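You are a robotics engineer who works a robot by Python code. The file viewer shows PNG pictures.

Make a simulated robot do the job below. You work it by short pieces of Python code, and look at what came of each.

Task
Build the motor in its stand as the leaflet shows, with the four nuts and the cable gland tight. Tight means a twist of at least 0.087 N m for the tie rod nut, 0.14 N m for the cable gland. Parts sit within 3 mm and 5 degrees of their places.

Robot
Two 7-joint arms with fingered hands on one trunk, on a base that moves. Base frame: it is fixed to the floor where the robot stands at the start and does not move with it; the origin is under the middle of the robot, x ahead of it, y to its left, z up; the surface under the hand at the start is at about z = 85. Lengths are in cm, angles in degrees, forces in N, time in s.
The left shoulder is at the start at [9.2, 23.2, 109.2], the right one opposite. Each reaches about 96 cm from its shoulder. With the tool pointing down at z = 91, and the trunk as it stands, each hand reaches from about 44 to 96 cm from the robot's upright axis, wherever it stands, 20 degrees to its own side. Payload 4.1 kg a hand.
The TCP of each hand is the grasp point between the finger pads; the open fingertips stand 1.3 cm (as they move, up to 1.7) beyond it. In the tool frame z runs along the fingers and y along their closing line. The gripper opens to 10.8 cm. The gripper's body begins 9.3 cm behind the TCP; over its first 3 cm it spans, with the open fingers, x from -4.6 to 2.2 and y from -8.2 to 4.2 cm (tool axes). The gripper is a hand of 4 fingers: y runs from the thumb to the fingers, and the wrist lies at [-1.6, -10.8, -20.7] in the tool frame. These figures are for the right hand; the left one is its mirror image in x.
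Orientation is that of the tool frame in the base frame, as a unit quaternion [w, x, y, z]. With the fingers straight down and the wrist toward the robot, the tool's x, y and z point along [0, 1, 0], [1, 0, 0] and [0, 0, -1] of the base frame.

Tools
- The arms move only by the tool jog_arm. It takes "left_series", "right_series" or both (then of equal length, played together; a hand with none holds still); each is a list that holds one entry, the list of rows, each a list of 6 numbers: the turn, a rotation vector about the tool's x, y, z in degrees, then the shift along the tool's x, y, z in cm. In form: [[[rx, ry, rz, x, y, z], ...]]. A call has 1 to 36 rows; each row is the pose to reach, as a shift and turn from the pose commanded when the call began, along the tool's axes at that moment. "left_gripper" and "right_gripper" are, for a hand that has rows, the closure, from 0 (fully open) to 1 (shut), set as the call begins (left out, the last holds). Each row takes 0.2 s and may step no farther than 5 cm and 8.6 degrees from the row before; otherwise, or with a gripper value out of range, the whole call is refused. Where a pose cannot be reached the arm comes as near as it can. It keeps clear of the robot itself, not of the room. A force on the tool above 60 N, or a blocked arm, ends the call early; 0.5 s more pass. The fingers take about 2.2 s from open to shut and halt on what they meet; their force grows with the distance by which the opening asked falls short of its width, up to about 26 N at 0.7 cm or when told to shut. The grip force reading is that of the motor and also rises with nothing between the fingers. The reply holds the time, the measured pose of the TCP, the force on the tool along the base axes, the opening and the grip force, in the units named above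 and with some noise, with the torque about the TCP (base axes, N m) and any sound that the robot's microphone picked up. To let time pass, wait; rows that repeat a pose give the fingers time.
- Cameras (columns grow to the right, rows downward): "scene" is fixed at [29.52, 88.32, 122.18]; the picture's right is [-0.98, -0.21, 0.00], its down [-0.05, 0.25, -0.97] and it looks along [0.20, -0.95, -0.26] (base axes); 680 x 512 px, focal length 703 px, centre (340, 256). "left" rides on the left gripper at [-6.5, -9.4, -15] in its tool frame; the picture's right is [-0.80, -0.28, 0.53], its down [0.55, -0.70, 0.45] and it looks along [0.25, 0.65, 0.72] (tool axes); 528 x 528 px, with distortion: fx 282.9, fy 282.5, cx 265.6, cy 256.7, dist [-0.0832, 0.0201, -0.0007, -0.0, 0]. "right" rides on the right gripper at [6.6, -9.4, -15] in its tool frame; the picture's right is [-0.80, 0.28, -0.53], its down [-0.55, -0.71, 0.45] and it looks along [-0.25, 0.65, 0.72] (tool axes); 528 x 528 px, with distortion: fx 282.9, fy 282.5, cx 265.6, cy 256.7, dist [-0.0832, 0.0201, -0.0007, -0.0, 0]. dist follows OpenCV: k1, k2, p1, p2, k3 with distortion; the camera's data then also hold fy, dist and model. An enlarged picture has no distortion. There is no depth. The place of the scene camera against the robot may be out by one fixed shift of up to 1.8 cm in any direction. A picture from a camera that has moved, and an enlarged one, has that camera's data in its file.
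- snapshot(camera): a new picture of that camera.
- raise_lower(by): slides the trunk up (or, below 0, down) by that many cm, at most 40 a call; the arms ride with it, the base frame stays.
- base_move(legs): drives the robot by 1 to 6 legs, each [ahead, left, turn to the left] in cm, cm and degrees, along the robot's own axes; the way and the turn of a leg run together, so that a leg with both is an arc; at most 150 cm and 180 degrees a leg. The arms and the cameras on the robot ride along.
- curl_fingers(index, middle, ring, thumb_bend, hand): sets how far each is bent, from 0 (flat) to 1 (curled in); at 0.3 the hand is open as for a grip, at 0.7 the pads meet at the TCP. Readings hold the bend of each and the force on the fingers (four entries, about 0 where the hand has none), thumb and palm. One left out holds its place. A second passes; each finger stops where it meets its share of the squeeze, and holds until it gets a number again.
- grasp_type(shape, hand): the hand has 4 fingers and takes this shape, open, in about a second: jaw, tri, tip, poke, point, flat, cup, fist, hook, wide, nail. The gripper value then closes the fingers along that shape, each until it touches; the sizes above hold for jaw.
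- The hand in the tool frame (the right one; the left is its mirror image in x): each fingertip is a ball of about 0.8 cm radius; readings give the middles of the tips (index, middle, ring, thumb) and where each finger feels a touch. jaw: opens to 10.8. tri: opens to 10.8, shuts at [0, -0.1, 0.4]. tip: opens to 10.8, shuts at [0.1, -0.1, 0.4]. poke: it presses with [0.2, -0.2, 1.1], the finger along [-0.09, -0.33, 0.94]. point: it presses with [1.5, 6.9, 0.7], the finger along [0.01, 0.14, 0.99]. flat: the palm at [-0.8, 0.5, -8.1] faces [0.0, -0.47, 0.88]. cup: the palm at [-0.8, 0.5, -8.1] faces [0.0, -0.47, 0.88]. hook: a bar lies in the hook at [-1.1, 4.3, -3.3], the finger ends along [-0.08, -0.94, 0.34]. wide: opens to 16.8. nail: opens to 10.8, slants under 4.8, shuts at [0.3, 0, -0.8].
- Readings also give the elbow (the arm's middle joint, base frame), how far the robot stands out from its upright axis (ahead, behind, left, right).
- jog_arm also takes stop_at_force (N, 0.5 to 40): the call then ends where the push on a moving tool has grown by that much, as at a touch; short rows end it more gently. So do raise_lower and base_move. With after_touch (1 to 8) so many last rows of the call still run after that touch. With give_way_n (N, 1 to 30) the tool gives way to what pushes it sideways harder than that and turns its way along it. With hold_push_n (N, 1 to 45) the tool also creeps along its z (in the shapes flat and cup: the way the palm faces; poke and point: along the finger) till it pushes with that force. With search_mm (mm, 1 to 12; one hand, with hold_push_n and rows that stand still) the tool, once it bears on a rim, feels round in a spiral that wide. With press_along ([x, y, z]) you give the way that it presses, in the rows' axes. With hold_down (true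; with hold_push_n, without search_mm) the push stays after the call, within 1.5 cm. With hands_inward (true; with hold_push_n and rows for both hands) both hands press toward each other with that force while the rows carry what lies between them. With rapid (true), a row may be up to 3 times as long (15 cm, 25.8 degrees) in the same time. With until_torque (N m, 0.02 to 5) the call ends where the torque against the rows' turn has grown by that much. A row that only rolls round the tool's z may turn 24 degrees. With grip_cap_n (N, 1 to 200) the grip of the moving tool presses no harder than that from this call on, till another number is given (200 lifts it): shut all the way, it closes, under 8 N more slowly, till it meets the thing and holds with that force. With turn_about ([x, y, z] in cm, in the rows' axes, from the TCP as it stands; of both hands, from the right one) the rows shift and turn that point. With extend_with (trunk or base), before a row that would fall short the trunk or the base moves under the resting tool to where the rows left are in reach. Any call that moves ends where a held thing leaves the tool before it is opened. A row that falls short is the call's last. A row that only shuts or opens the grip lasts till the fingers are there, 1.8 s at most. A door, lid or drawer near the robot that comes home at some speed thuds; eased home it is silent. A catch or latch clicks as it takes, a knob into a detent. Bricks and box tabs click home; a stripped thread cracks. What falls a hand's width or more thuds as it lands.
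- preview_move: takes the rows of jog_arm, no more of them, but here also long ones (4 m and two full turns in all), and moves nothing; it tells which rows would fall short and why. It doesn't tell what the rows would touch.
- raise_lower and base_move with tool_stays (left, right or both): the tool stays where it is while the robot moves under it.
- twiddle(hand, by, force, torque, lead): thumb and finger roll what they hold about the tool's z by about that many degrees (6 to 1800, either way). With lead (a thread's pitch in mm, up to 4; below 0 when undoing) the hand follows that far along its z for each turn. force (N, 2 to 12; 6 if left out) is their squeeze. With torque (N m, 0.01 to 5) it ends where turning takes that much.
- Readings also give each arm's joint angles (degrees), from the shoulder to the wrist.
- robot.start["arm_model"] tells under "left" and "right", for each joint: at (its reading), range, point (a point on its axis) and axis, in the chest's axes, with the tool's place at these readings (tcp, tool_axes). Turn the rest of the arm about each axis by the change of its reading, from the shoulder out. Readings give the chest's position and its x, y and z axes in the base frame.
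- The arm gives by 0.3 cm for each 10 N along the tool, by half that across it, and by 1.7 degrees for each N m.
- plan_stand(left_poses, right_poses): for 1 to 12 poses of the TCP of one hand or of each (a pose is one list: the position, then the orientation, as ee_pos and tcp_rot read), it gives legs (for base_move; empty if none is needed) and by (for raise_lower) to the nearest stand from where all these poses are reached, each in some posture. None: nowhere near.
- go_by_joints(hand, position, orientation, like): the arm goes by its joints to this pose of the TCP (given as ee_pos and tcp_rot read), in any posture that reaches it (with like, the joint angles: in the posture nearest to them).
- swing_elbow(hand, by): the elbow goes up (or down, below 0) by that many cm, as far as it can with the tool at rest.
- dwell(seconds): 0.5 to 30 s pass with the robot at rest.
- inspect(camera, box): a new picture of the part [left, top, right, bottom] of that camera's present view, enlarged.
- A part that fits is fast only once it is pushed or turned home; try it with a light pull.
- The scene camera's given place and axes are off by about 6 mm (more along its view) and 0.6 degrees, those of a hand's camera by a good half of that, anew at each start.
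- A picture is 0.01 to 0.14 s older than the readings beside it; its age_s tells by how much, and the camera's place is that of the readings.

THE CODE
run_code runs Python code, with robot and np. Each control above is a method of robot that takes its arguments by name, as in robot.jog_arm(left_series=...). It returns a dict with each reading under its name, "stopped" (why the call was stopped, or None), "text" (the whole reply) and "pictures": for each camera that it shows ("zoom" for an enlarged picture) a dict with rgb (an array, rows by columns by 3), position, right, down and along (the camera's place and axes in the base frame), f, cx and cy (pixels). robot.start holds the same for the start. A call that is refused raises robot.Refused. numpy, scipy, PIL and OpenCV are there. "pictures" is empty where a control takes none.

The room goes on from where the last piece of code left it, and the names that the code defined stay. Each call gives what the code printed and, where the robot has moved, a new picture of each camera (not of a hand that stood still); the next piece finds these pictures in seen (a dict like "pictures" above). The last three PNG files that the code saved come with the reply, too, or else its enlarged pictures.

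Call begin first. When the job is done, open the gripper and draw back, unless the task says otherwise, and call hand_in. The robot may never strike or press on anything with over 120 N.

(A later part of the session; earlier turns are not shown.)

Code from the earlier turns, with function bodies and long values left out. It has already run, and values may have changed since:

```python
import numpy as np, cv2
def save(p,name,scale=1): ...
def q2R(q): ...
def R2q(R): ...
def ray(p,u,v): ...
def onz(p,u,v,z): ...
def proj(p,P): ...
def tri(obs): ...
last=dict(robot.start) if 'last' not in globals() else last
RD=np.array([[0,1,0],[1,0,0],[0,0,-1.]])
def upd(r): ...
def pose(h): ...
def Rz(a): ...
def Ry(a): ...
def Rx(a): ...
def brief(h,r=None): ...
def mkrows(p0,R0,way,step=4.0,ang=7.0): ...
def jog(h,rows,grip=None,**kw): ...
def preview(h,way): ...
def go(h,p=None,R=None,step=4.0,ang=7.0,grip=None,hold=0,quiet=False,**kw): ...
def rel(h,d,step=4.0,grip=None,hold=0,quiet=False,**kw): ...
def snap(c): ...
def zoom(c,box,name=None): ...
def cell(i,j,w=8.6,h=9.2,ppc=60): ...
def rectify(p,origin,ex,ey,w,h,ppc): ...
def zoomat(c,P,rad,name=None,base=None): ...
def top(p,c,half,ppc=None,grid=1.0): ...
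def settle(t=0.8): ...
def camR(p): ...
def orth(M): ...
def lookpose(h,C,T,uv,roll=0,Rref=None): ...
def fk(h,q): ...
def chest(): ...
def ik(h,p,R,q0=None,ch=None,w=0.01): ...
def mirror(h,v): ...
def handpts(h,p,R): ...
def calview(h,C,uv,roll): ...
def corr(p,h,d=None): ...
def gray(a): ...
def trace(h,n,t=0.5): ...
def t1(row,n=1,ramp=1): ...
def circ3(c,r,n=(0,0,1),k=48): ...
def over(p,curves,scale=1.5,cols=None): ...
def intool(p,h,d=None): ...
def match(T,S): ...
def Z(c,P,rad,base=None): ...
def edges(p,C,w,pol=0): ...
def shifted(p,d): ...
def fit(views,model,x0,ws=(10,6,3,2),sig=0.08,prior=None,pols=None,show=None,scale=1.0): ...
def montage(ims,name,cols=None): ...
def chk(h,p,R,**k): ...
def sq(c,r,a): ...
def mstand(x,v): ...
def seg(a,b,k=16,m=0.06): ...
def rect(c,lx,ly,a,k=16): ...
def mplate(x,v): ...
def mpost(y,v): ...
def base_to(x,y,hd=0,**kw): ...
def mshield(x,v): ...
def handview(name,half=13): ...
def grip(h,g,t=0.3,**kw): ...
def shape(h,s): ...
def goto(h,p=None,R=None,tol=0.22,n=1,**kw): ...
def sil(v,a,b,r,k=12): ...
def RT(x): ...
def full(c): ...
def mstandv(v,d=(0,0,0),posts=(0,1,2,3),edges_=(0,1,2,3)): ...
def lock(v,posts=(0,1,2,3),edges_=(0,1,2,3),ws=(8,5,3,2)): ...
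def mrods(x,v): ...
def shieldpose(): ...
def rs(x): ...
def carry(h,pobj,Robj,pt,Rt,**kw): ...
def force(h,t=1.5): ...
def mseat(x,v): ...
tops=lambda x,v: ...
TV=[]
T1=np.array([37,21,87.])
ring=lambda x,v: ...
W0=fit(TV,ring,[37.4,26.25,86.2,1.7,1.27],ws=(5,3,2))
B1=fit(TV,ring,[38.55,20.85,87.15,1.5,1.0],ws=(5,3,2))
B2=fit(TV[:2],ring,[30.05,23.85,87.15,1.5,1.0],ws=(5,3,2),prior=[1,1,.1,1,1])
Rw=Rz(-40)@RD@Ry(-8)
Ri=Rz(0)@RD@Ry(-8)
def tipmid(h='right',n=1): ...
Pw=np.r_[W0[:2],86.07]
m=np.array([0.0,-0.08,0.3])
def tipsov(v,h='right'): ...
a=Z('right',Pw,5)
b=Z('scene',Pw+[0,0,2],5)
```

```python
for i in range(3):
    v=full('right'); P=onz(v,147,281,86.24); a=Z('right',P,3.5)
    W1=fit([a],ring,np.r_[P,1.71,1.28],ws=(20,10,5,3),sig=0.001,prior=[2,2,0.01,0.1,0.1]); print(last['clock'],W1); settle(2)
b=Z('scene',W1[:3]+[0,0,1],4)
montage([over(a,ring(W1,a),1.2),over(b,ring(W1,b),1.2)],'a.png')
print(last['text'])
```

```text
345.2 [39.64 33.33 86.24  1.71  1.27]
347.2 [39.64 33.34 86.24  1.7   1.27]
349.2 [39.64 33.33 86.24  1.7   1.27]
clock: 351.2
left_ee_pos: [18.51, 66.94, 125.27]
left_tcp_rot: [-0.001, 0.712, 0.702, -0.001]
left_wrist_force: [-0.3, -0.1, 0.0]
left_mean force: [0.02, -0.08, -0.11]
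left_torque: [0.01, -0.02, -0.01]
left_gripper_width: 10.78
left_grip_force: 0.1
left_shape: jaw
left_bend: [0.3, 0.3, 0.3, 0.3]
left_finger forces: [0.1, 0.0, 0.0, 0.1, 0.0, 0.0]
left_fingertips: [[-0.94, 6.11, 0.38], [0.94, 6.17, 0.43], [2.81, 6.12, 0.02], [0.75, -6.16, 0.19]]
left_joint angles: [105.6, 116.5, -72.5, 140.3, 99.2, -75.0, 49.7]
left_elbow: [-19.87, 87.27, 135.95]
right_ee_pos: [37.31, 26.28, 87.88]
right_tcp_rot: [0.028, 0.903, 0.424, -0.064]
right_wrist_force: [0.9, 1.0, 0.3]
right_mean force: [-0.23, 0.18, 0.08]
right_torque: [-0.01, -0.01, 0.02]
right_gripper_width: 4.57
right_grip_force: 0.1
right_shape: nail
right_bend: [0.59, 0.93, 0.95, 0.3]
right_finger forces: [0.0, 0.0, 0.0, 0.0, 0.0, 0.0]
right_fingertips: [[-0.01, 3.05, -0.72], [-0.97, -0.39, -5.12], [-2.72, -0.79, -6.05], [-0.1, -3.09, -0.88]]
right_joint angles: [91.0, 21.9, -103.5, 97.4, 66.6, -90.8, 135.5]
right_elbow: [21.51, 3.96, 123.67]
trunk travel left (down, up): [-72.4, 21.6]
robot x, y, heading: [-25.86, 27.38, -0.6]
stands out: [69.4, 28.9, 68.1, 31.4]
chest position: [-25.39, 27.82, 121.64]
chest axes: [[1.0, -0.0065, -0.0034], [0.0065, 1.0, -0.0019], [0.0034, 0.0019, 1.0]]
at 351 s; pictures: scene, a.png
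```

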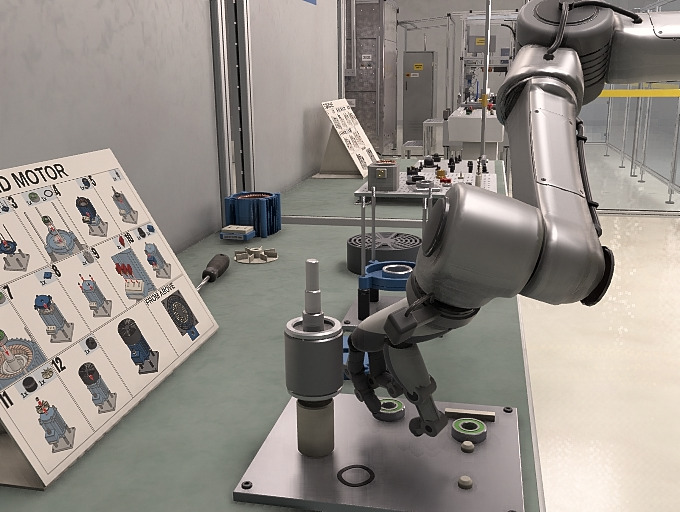

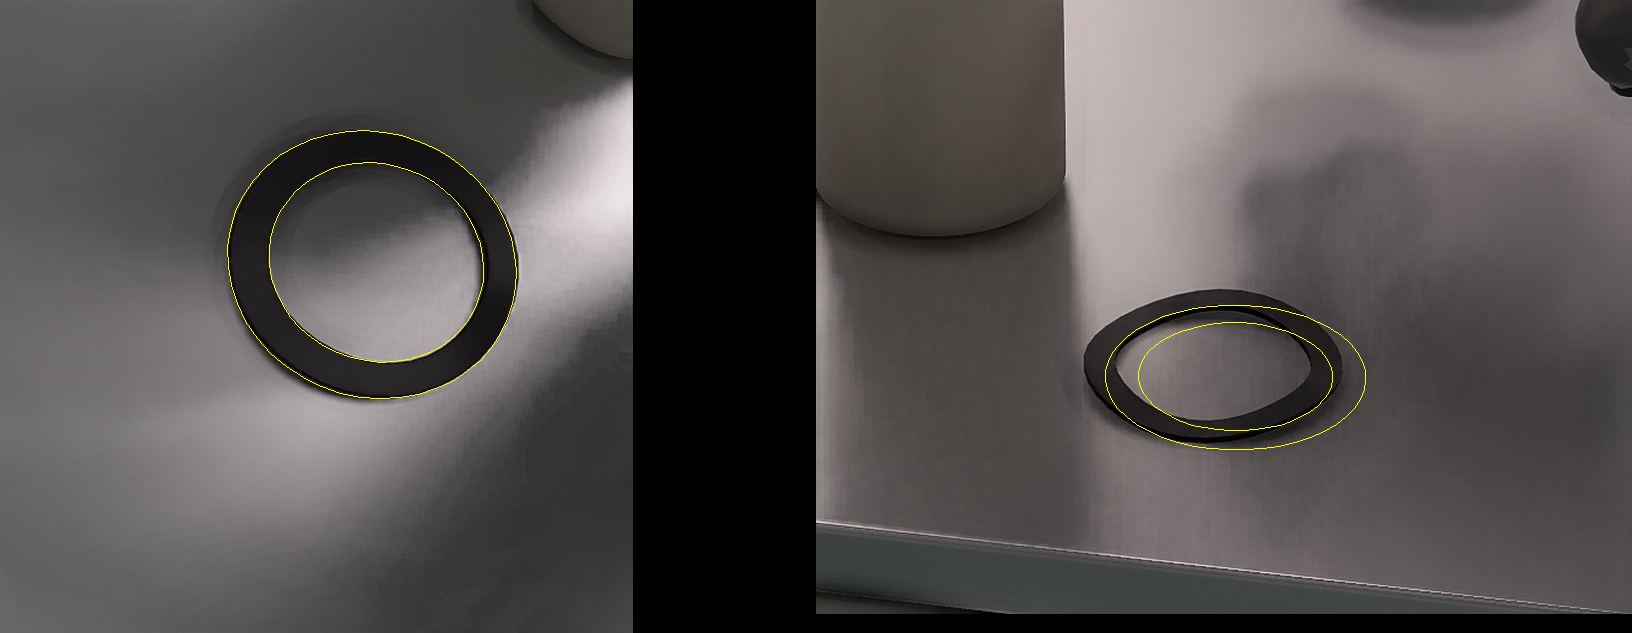

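```python
go('right',(34,24,112),Rw,step=1.5,stop_at_force=5)
base_to(-27,42)
Rw=Rz(50)@RD@Ry(-9); Pw=np.r_[W1[:2],86.07]; away=Rz(140)@[1,0,0]
for d in [[0,0,26]+4*away,[0,0,3]+3*away,[0,0,0.5]]: chk('right',Pw+d,Rw)
goto('right',Pw+[0,0,26]+4*away,Rw)
v=Z('right',Pw,8); save(over(v,ring(W1,v)),'a.png')
```

```text
right p [ 33.91  23.89 111.97] z [-0.08 -0.11 -0.99] y [ 0.77 -0.64  0.  ] F [0.3, 0.1, -1.1] T [-0.02, -0.01, 0.02] w 4.57 gf 0.1 ff [0.0, 0.0, 0.0, 0.1, 0.0, 0.1] stop: None
base [-27.28, 42.03, 0.2] None
chk [ 36.57  35.9  112.07] q [ 89.  58. -74. 118.  73. -59.  35.] e0.00 m26 minz 110.9 elbow [ 13.  -2. 131.]
chk [37.34 35.26 89.07] q [ 64.  48. -79. 111.  43. -51.  37.] e0.00 m33 minz 87.9 elbow [ 13.  -2. 114.]
chk [39.64 33.33 86.57] q [ 62.  48. -78. 106.  44. -47.  32.] e0.00 m38 minz 85.4 elbow [ 13.  -2. 113.]
right at [ 36.66  35.89 112.01] err [ 0.09 -0.01 -0.06] ang 0.15 F [-0.2, 0.9, 0.3] w 4.57 stop None
at 367 s; pictures: scene, right, left, a.png
```

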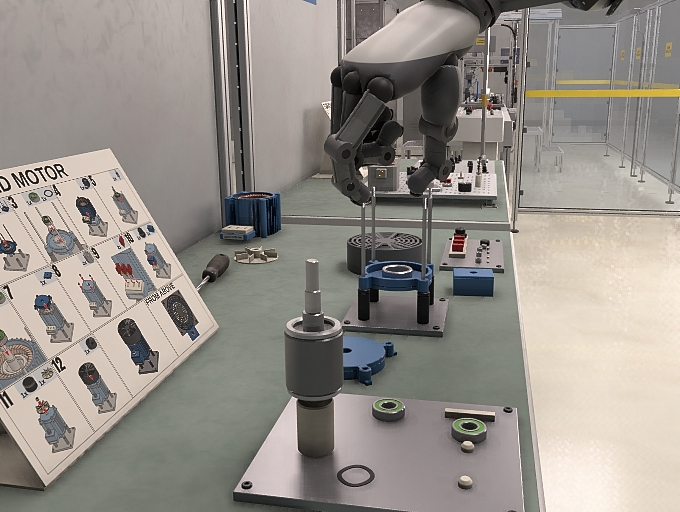

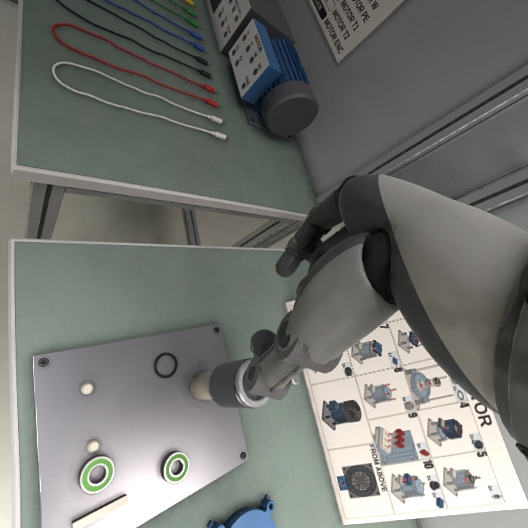

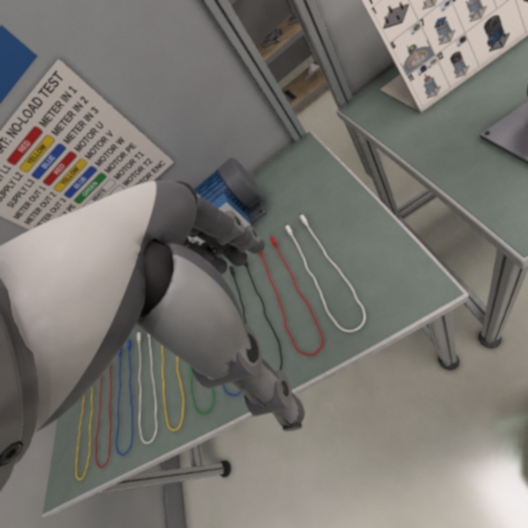

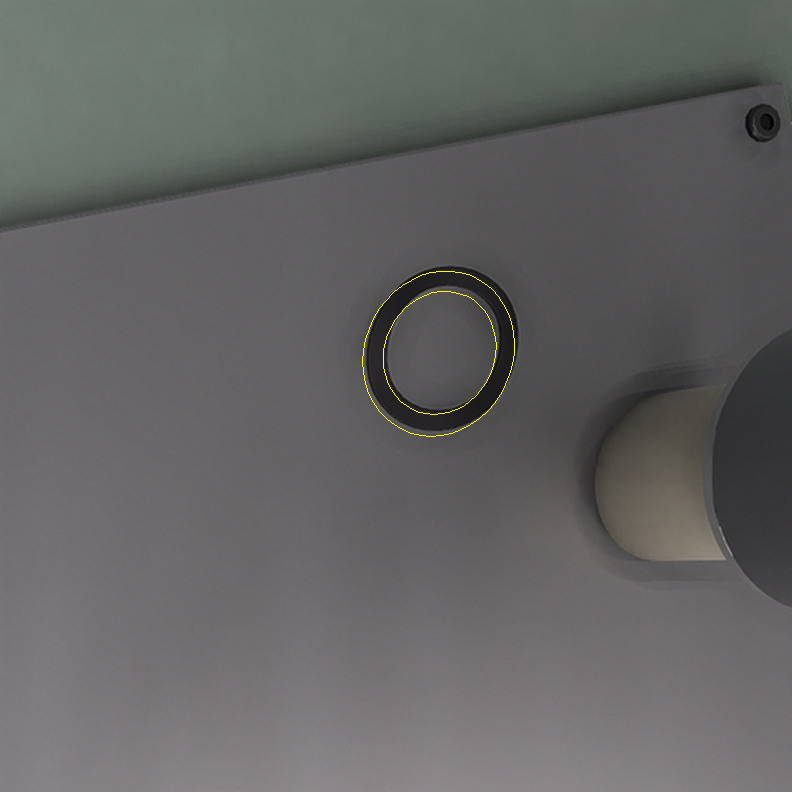

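```python
Pw=np.r_[39.68,33.38,86.07]
r=go('right',Pw+[0,0,3]+3*away,Rw,step=1.0,stop_at_force=3); settle()
if not r['stopped']:
    r=go('right',Pw-Rw@m+[0,0,1.0],Rw,step=0.4,stop_at_force=3); settle()
def fitflat(v,P,r0,r1,ws=(14,8,4,2)):
    return fit([v],ring,np.r_[P,r0,r1],ws=ws,sig=0.001,prior=[2,2,0.01,0.1,0.1])
def camtool(v,h='right'):
    """tool pose implied by this picture's camera place"""
    q=intool(v,h); Rc=camR(q); R=camR(v)@Rc.T; return np.array(v['position'])-R@q['position'],R
a=Z('right',Pw,4.5); b=Z('scene',Pw+[0,0,4],8)
w=fitflat(a,np.r_[Pw[:2],86.24],1.71,1.28); p,R=camtool(a); print('washer',w,'tcp by cam',p,'washer in tool',R.T@(w[:3]-p),'offset of pinch',(p+R@m-w[:3]))
montage([over(a,ring(w,a),1.2),over(b,[],1.2)],'a.png')
```

```text
right p [37.34 35.18 89.01] z [ 0.12 -0.1  -0.99] y [0.64 0.77 0.  ] F [-0.7, 0.4, 0.3] T [0.02, -0.01, -0.03] w 4.57 gf 0.1 ff [0.0, 0.0, 0.0, 0.0, 0.1, 0.1] stop: None
right p [39.61 33.44 87.39] z [ 0.12 -0.1  -0.99] y [0.64 0.77 0.  ] F [-0.3, 0.6, -0.1] T [0.0, -0.02, 0.0] w 4.57 gf 0.0 ff [0.1, 0.0, 0.1, 0.0, 0.0, 0.0] stop: None
washer [39.46 33.33 86.24  1.68  1.26] tcp by cam [39.54 33.66 87.36] washer in tool [ 0.03 -0.31  1.13] offset of pinch [0.07 0.24 0.82]
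at 380 s; pictures: scene, right, a.png
```

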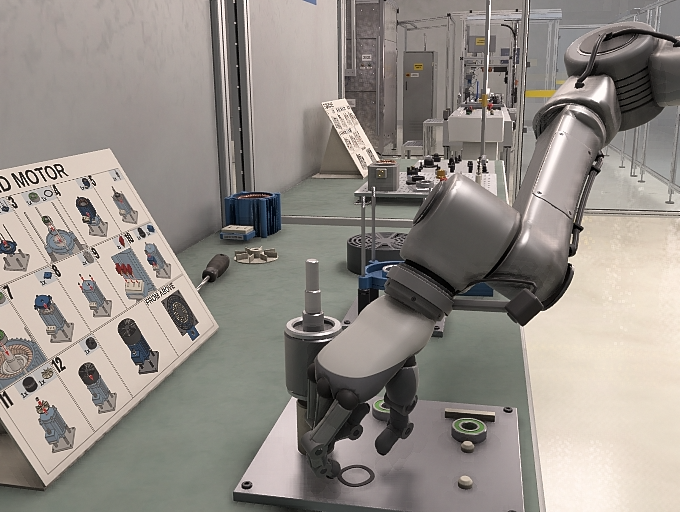

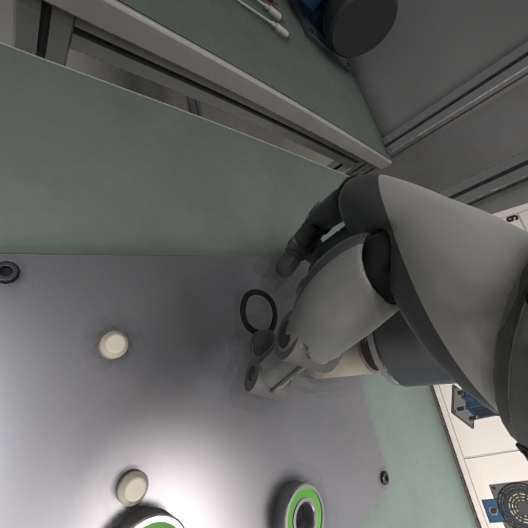

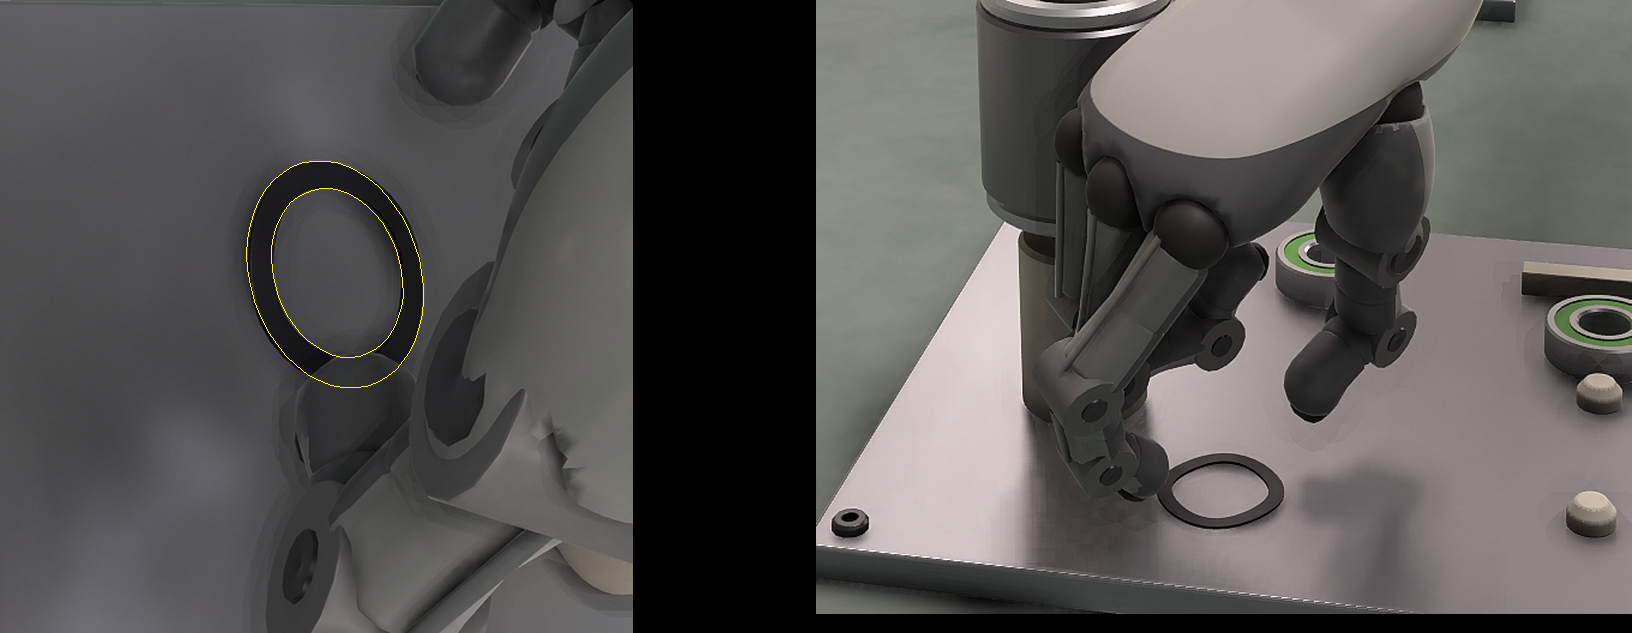

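```python
rel('right',(-0.06,-0.18,-0.3),step=0.15,stop_at_force=3,quiet=True)
r=rel('right',(0,0,-1.3),step=0.1,stop_at_force=3); force('right',1)
a=Z('right',Pw,4.5)
down=lambda h: [float(c) for c in pose(h)[1].T@[0,0,-1]]
r=jog('right',[[0]*6]*12,grip=1.0,grip_cap_n=5,hold_push_n=3,press_along=down('right')); brief('right'); print(r['right_fingertips'])
r=rel('right',(0,0,2.4),step=0.8); settle(); brief('right')
montage([a,Z('right',pose('right')[0],4),Z('scene',pose('right')[0],4)],'a.png')
```

```text
right p [39.56 33.33 86.19] z [ 0.12 -0.1  -0.99] y [0.64 0.77 0.  ] F [0.2, 0.2, 1.8] T [0.06, 0.02, 0.02] w 4.47 gf 0.1 ff [1.8, 0.0, 0.0, 0.1, 0.1, 0.0] stop: stopped in row 12 (right hand): the force on the tool changed by as much as was asked; the commanded pose now lies on the row's line, as far along as the tool got
right p [39.59 33.31 86.28] Fmean [1.0, 0.3, 2.3] T [0.07, -0.03, -0.04] ff [2.3, 0.0, 0.1, 0.0, 0.1, 0.0] w 4.52
right p [39.66 33.33 86.05] z [ 0.12 -0.1  -0.99] y [0.64 0.77 0.  ] F [0.2, 0.8, 0.3] T [0.0, 0.0, -0.01] w 1.12 gf 3.4 ff [0.3, 0.1, 0.0, 0.1, 0.0, 0.0] stop: stopped in row 7 (right hand): the held thing left the tool; the commanded pose is now the measured one
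[[0.33, 1.16, -0.95], [-0.89, -0.39, -5.85], [-2.67, -0.57, -6.71], [0.23, -1.28, -1.03]]
right p [39.65 33.35 88.45] z [ 0.12 -0.1  -0.99] y [ 0.64  0.77 -0.  ] F [-0.8, -0.4, -0.1] T [0.01, -0.02, 0.06] w 0.0 gf 4.9 ff [0.1, 0.0, 0.1, 0.0, 0.1, 0.0] stop: None
right p [39.66 33.33 88.47] z [ 0.12 -0.1  -0.99] y [0.64 0.77 0.  ] F [-0.6, 0.1, -0.9] T [0.01, 0.03, -0.04] w 0.0 gf 4.8 ff [0.0, 0.1, 0.0, 0.0, 0.0, 0.1] stop: None
at 390 s; pictures: scene, right, a.png
```

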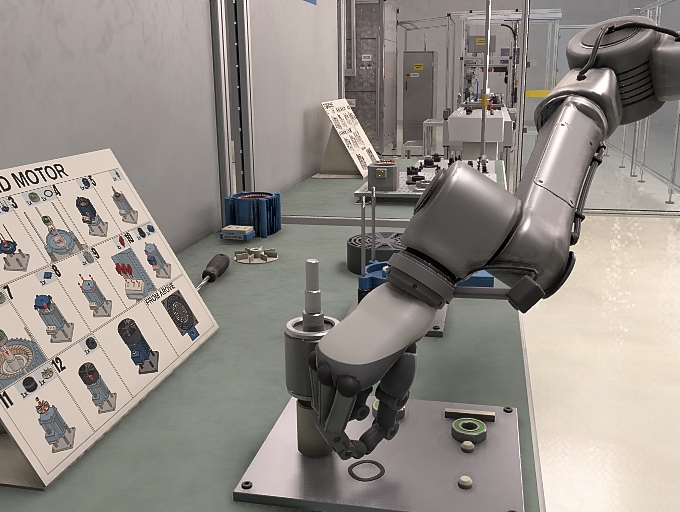

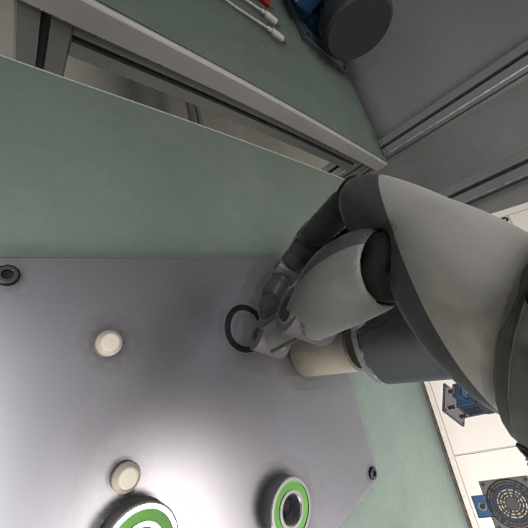

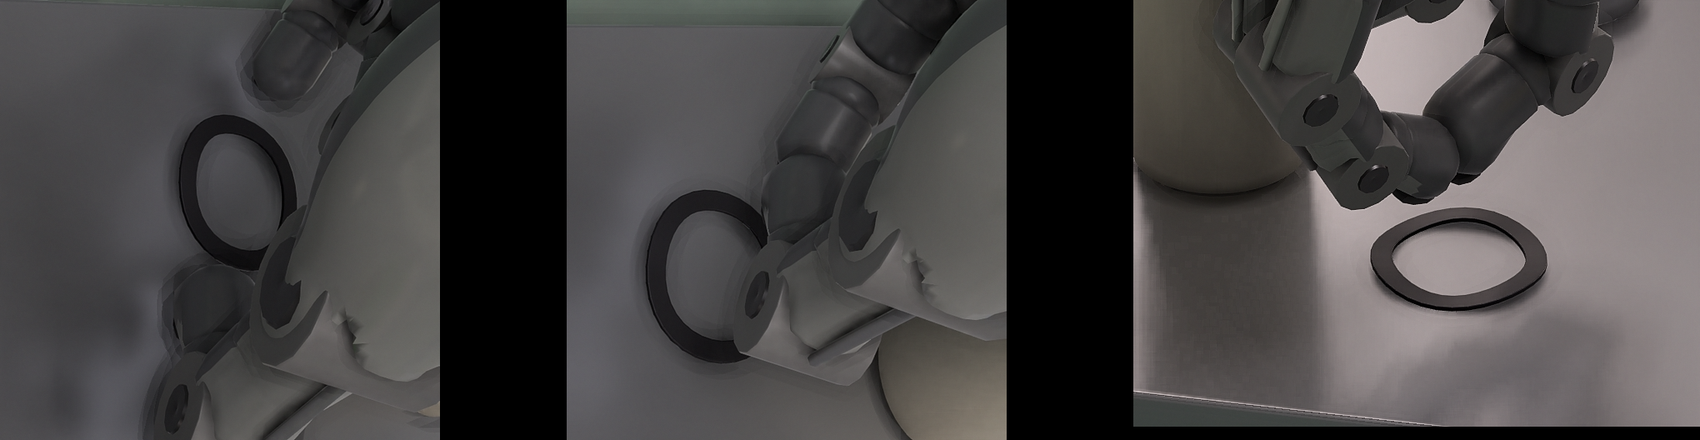

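```python
grip('right',0.62)
a=Z('right',Pw,4.5); P=onz(full('right'),246,328,86.24)
w=fitflat(a,P,1.70,1.27); print(w)
Rw2=Rw@Rx(-2.2); m=np.array([0.05,-0.05,0.1])
Pw=np.r_[w[:2],86.07]
goto('right',Pw-Rw2@m+[0,0,0.8],Rw2,step=0.4)
a=Z('right',Pw,4.5); w=fitflat(a,np.r_[Pw[:2],86.24],1.71,1.28); p,R=camtool(a); off=p+R@m-w[:3]; print('off',off,w)
r=rel('right',(-off[0],-off[1],-0.3),step=0.15,stop_at_force=3,quiet=True)
r=rel('right',(0,0,-1.3),step=0.08,stop_at_force=4); force('right',1); print(last['right_fingertips'])
a=Z('right',Pw,3.5); w=fitflat(a,np.r_[Pw[:2],86.24],1.71,1.28); p,R=camtool(a); print('washer in tool',R.T@(w[:3]-p))
montage([a,Z('scene',Pw+[0,0,0.5],3.5)],'a.png')
```

```text
grip 0.62 w 4.03 gf 0.2 ff [0.0, 0.1, 0.1, 0.0, 0.1, 0.0] tips [[0.06, 2.74, -0.75], [-0.94, -0.39, -5.1], [-2.65, -0.72, -6.02], [-0.11, -2.92, -0.87]] F [0.3, -0.8, 0.6]
[38.89 32.19 86.24  1.7   1.27]
right at [38.87 32.07 86.93] err [-0.07 -0.13 -0.05] ang 0.30 F [1.3, -0.1, -0.6] w 4.03 stop None
off [-0.02 -0.07  0.68] [38.8  32.3  86.24  1.69  1.26]
right p [38.85 32.24 86.14] z [ 0.14 -0.07 -0.99] y [0.64 0.77 0.04] F [0.6, -0.9, 1.2] T [-0.04, 0.02, 0.03] w 4.11 gf 0.0 ff [0.0, 0.0, 0.0, 0.0, 1.5, 0.1] stop: stopped in row 12 (right hand): the force on the tool changed by as much as was asked; the commanded pose now lies on the row's line, as far along as the tool got
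right p [38.85 32.27 86.14] Fmean [0.0, -1.1, 3.2] T [-0.04, 0.06, 0.03] ff [0.1, 0.0, 0.0, 0.0, 2.7, 0.2] w 4.11
[[0.06, 2.74, -0.75], [-0.94, -0.39, -5.1], [-2.65, -0.72, -6.02], [-0.11, -2.92, -0.87]]
washer in tool [-0.04 -0.13 -0.05]
at 398 s; pictures: scene, right, a.png
```

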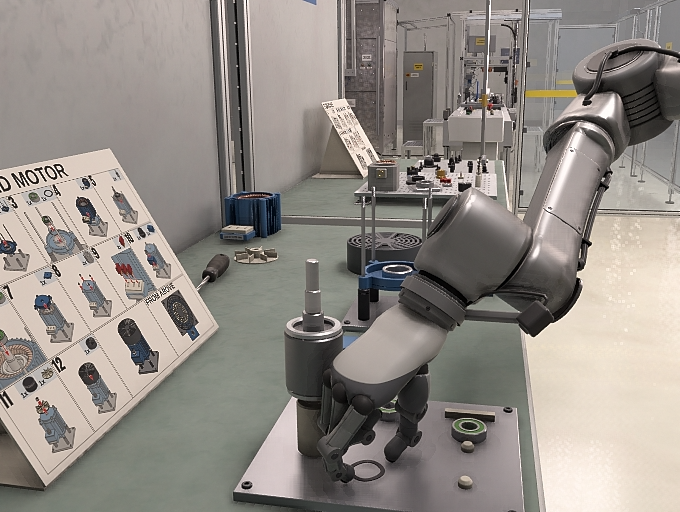

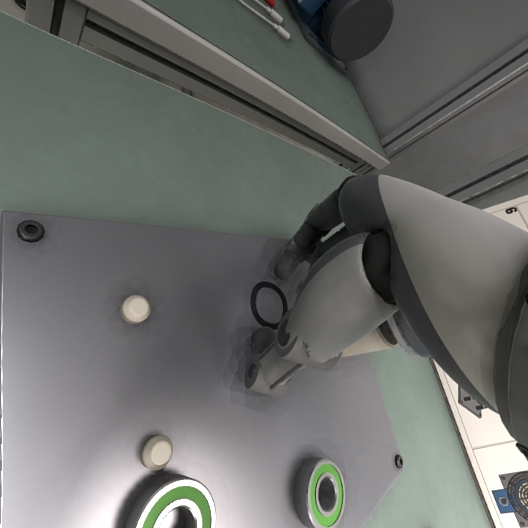

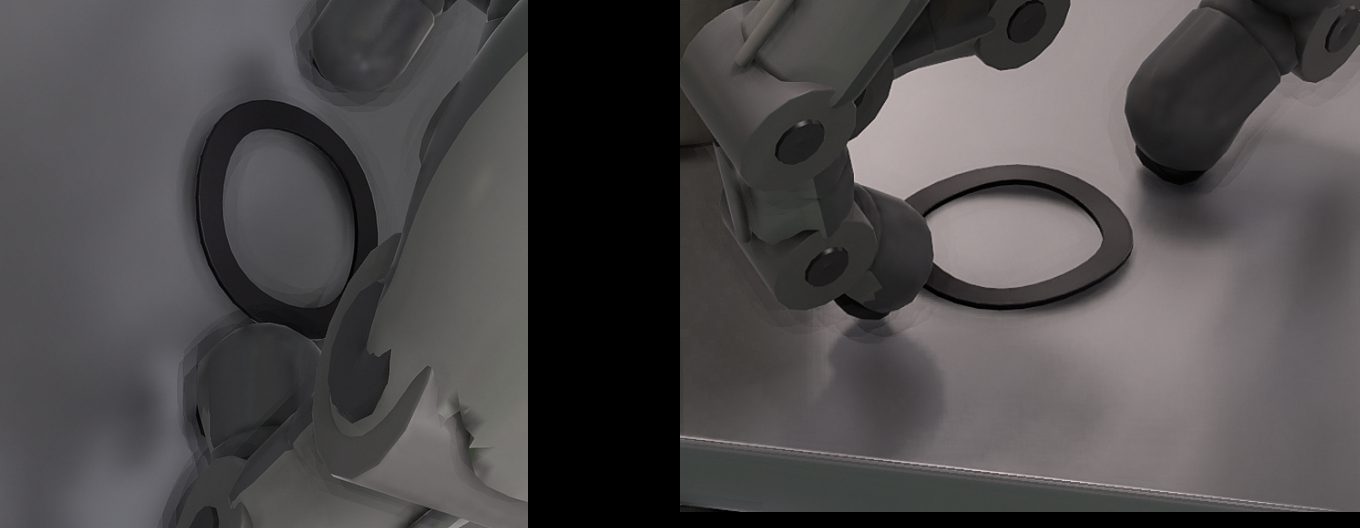

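```python
r=jog('right',[[0.3,0,0,0,0,0],[0.6,0,0,0,0,0]]+[[0.8,0,0,0,0,0]]*5,hold_push_n=5,press_along=down('right')); brief('right')
for g in [0.68,0.73]:
    r=jog('right',[[0]*6]*5,grip=g,grip_cap_n=5,hold_push_n=4,press_along=down('right')); brief('right'); print(r['right_fingertips'])
montage([Z('right',Pw,3.5),Z('scene',Pw+[0,0,0.5],3.5)],'a.png')
```

```text
right p [38.9  32.39 86.29] z [ 0.14 -0.08 -0.99] y [0.64 0.77 0.03] F [0.4, -0.6, 4.4] T [-0.02, 0.05, 0.03] w 4.1 gf 0.0 ff [0.7, 0.0, 0.1, 0.0, 3.2, 0.0] stop: None
right p [38.87 32.38 86.16] z [ 0.14 -0.08 -0.99] y [0.64 0.77 0.03] F [0.4, 1.7, 5.2] T [-0.12, 0.1, -0.03] w 3.41 gf 0.1 ff [0.6, 0.1, 0.1, 0.0, 5.6, 0.1] stop: None
[[0.11, 2.57, -0.66], [-0.96, -0.39, -5.07], [-2.65, -0.72, -6.02], [-0.14, -2.43, -0.92]]
right p [38.82 32.24 86.14] z [ 0.14 -0.08 -0.99] y [0.64 0.77 0.03] F [0.3, -0.7, 3.9] T [-0.01, 0.08, 0.0] w 2.82 gf 0.0 ff [1.5, 0.1, 0.0, 0.0, 1.8, 0.0] stop: stopped in row 2 (right hand): the held thing left the tool; the commanded pose is now the measured one
[[0.11, 2.25, -0.63], [-0.96, -0.39, -5.07], [-2.65, -0.72, -6.02], [-0.01, -2.31, -0.81]]
at 403 s; pictures: scene, right, a.png
```

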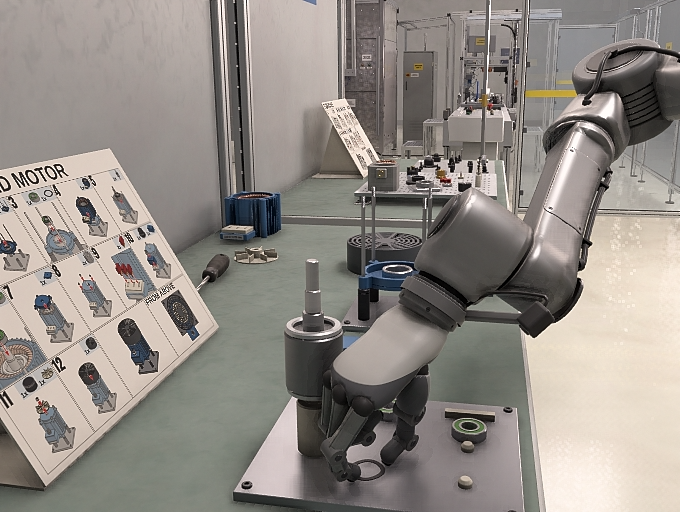

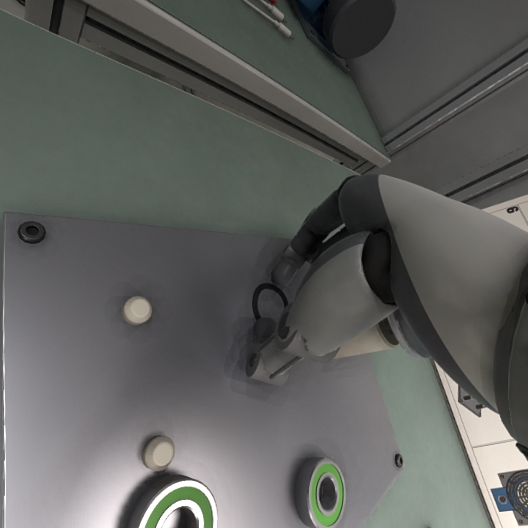

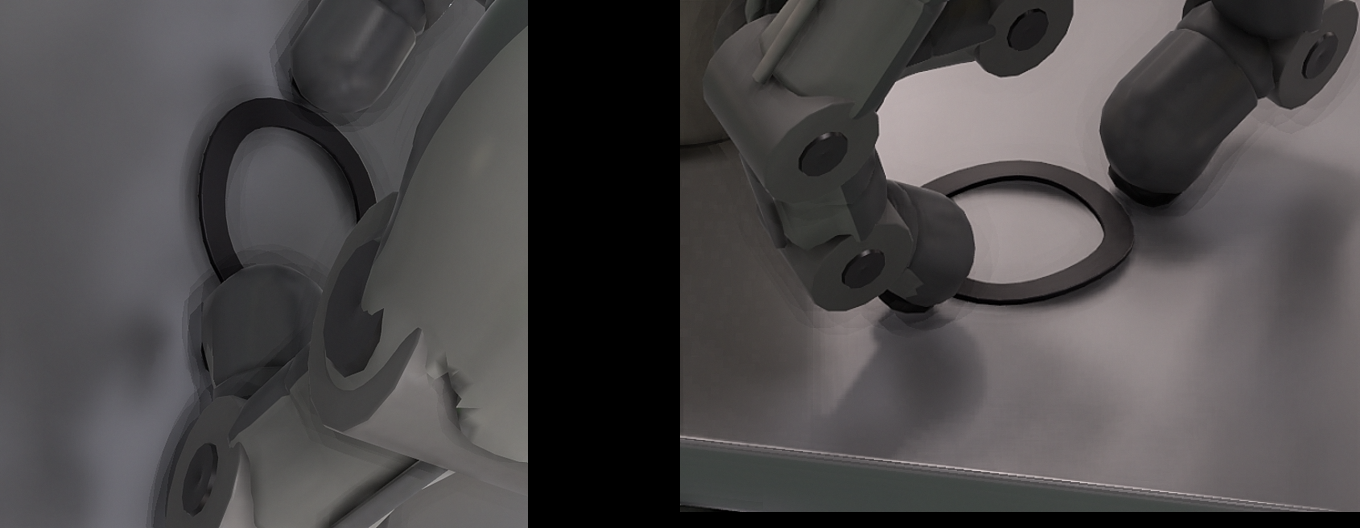

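```python
for g in [0.77,0.81]:
    r=jog('right',[[0]*6]*5,grip=g,grip_cap_n=5,hold_push_n=3,press_along=down('right')); brief('right'); print(r['right_fingertips'])
    if r['right_grip_force']>3: break
montage([Z('right',Pw,3.5),Z('scene',Pw+[0,0,0.5],3.5)],'a.png')
```

```text
right p [38.79 32.24 86.17] z [ 0.14 -0.08 -0.99] y [0.64 0.77 0.03] F [0.0, 0.5, 1.4] T [-0.01, 0.05, 0.01] w 2.49 gf 1.0 ff [1.1, 0.0, 0.0, 0.1, 1.4, 0.0] stop: None
[[0.17, 1.9, -0.79], [-0.94, -0.38, -5.41], [-2.75, -0.71, -6.3], [0.02, -2.05, -0.95]]
right p [38.77 32.39 86.24] z [ 0.14 -0.08 -0.99] y [0.64 0.77 0.03] F [0.6, 1.1, 2.7] T [0.01, -0.02, 0.01] w 1.91 gf 0.7 ff [1.8, 0.0, 0.1, 0.0, 1.9, 0.0] stop: None
[[0.2, 1.61, -0.88], [-0.93, -0.45, -5.56], [-2.75, -0.71, -6.3], [0.15, -1.56, -0.94]]
at 406 s; pictures: scene, right, a.png
```

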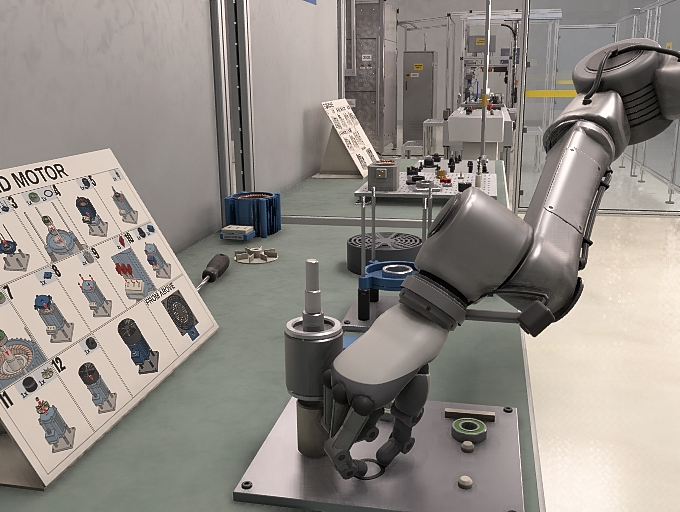

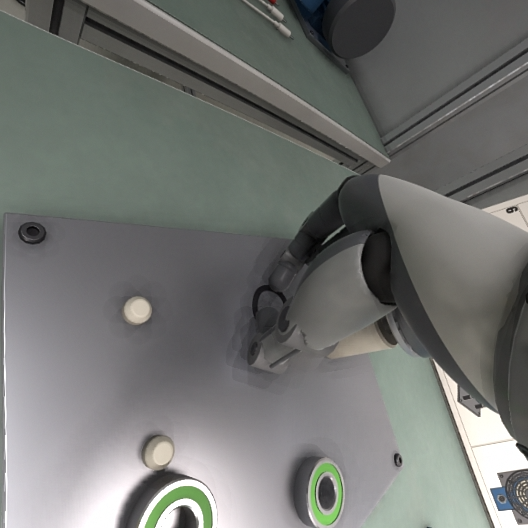

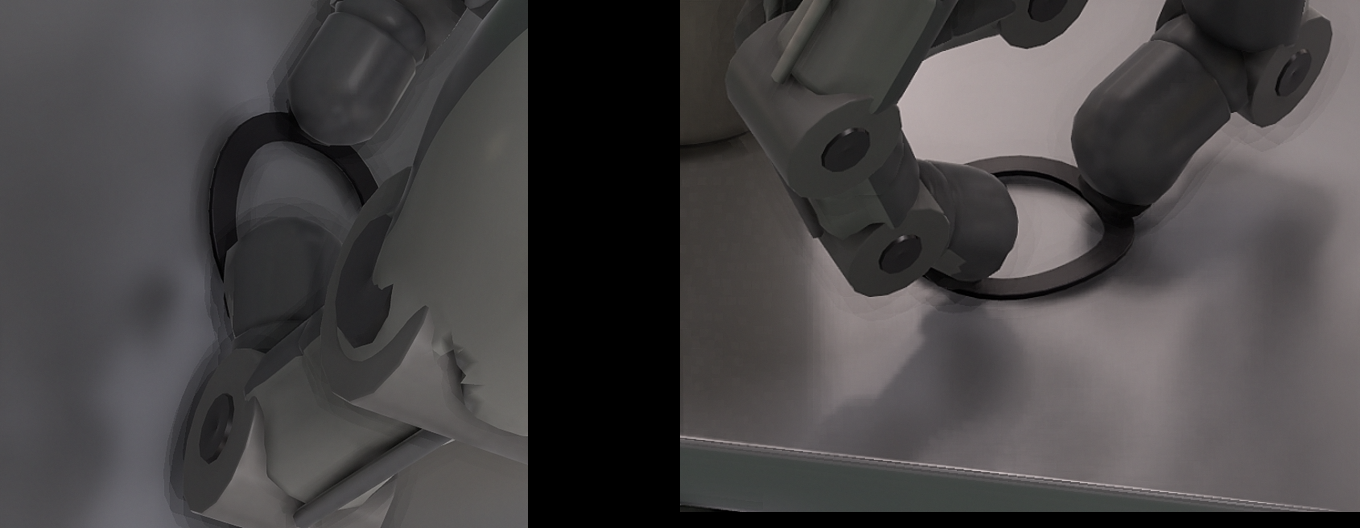

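```python
rel('right',(0,0,0.6),step=0.2,quiet=True); grip('right',0.66)
a=Z('right',Pw,4.5); w=fitflat(a,np.r_[Pw[:2],86.24],1.70,1.27); p,R=camtool(a); off=p+R@m-w[:3]; print('off',off,w)
r=rel('right',(-off[0],-off[1],-0.2),step=0.1,stop_at_force=3,quiet=True)
r=jog('right',[[0]*6]*12,hold_push_n=7,press_along=down('right')); brief('right'); print(r['right_fingertips'])
b=Z('scene',Pw+[0,0,0.5],3.5)
r=jog('right',[[0]*6]*8,grip=1.0,grip_cap_n=5,hold_push_n=7,press_along=down('right')); brief('right'); print(r['right_fingertips'])
montage([b,Z('scene',Pw+[0,0,0.5],3.5)],'a.png')
```

```text
grip 0.66 w 3.66 gf 0.1 ff [0.0, 0.0, 0.1, 0.0, 0.0, 0.0] tips [[0.08, 2.55, -0.78], [-0.91, -0.4, -5.01], [-2.68, -0.67, -6.0], [-0.06, -2.73, -0.98]] F [0.2, 0.3, -1.3]
off [-0.15  0.16  0.  ] [38.92 32.08 86.24  1.52  1.51]
right p [39.18 32.25 86.2 ] z [ 0.14 -0.08 -0.99] y [0.64 0.77 0.02] F [-1.5, -0.3, 8.4] T [-0.13, 0.11, 0.02] w 3.65 gf 0.0 ff [0.0, 0.0, 0.0, 0.0, 7.8, 0.0] stop: None
[[0.08, 2.55, -0.78], [-0.91, -0.4, -5.01], [-2.68, -0.67, -6.0], [-0.06, -2.73, -0.98]]
right p [38.96 32.21 86.2 ] z [ 0.14 -0.08 -0.99] y [0.64 0.77 0.03] F [0.9, 0.3, 8.9] T [0.05, -0.01, 0.0] w 2.74 gf 5.0 ff [6.6, 0.1, 0.0, 0.0, 4.5, 0.0] stop: None
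[[0.24, 1.96, -0.81], [-0.87, -0.42, -6.08], [-2.63, -0.49, -6.95], [0.0, -2.1, -0.99]]
at 415 s; pictures: scene, right, a.png
```

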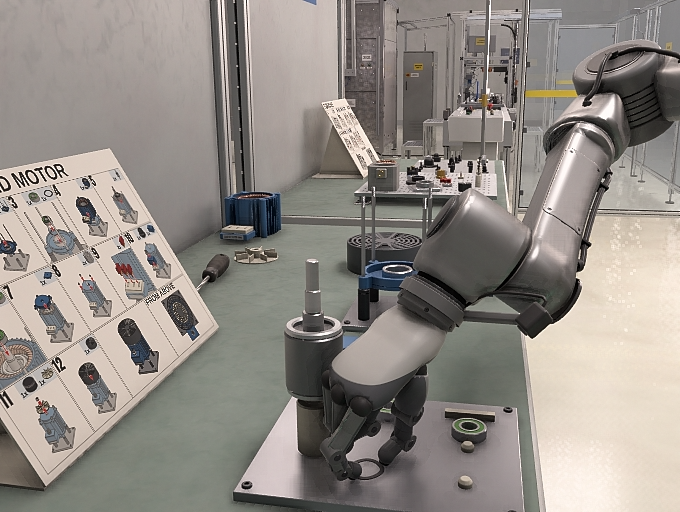

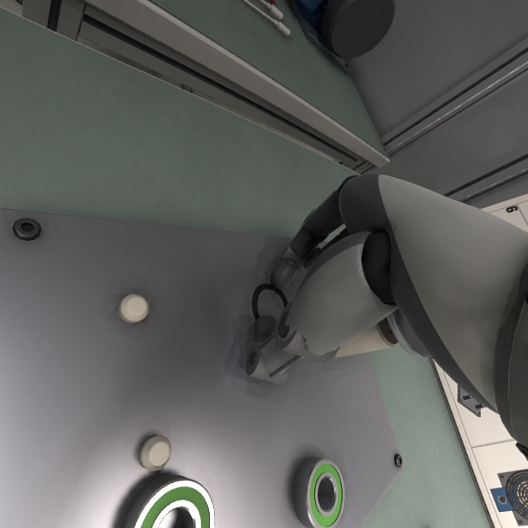

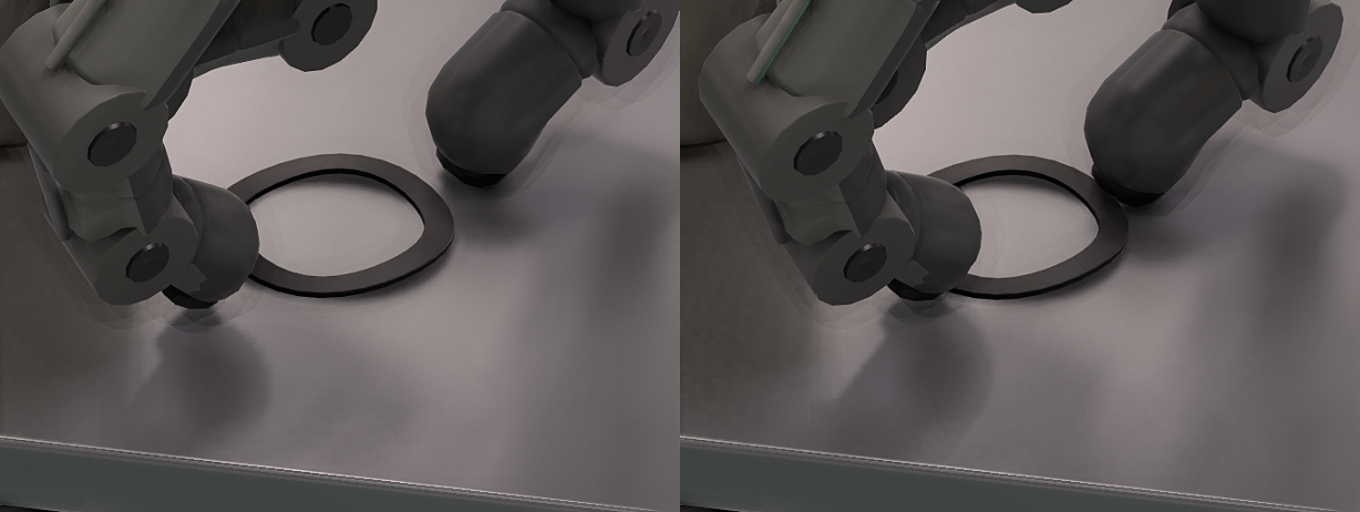

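```python
r=rel('right',(0,0,2.4),step=0.8); settle(); brief('right'); print(last['right_fingertips'])
montage([Z('right',pose('right')[0],4),Z('scene',pose('right')[0],4)],'a.png')
```

```text
right p [38.92 32.28 86.94] z [ 0.14 -0.08 -0.99] y [0.64 0.77 0.03] F [0.3, -0.3, -0.7] T [-0.03, 0.02, -0.01] w 1.25 gf 0.0 ff [0.0, 0.0, 0.0, 0.0, 0.0, 0.1] stop: stopped in row 3 (right hand): the held thing left the tool; the commanded pose is now the measured one
right p [38.93 32.25 86.89] z [ 0.14 -0.08 -0.99] y [0.64 0.77 0.03] F [-0.1, 0.0, -0.4] T [0.02, -0.01, -0.01] w 0.01 gf 5.4 ff [0.0, 0.0, 0.0, 0.0, 0.0, 0.0] stop: None
[[0.37, 0.62, -0.7], [-0.96, -0.41, -5.45], [-2.64, -0.71, -6.26], [0.19, -0.65, -0.8]]
at 417 s; pictures: scene, right, a.png
```

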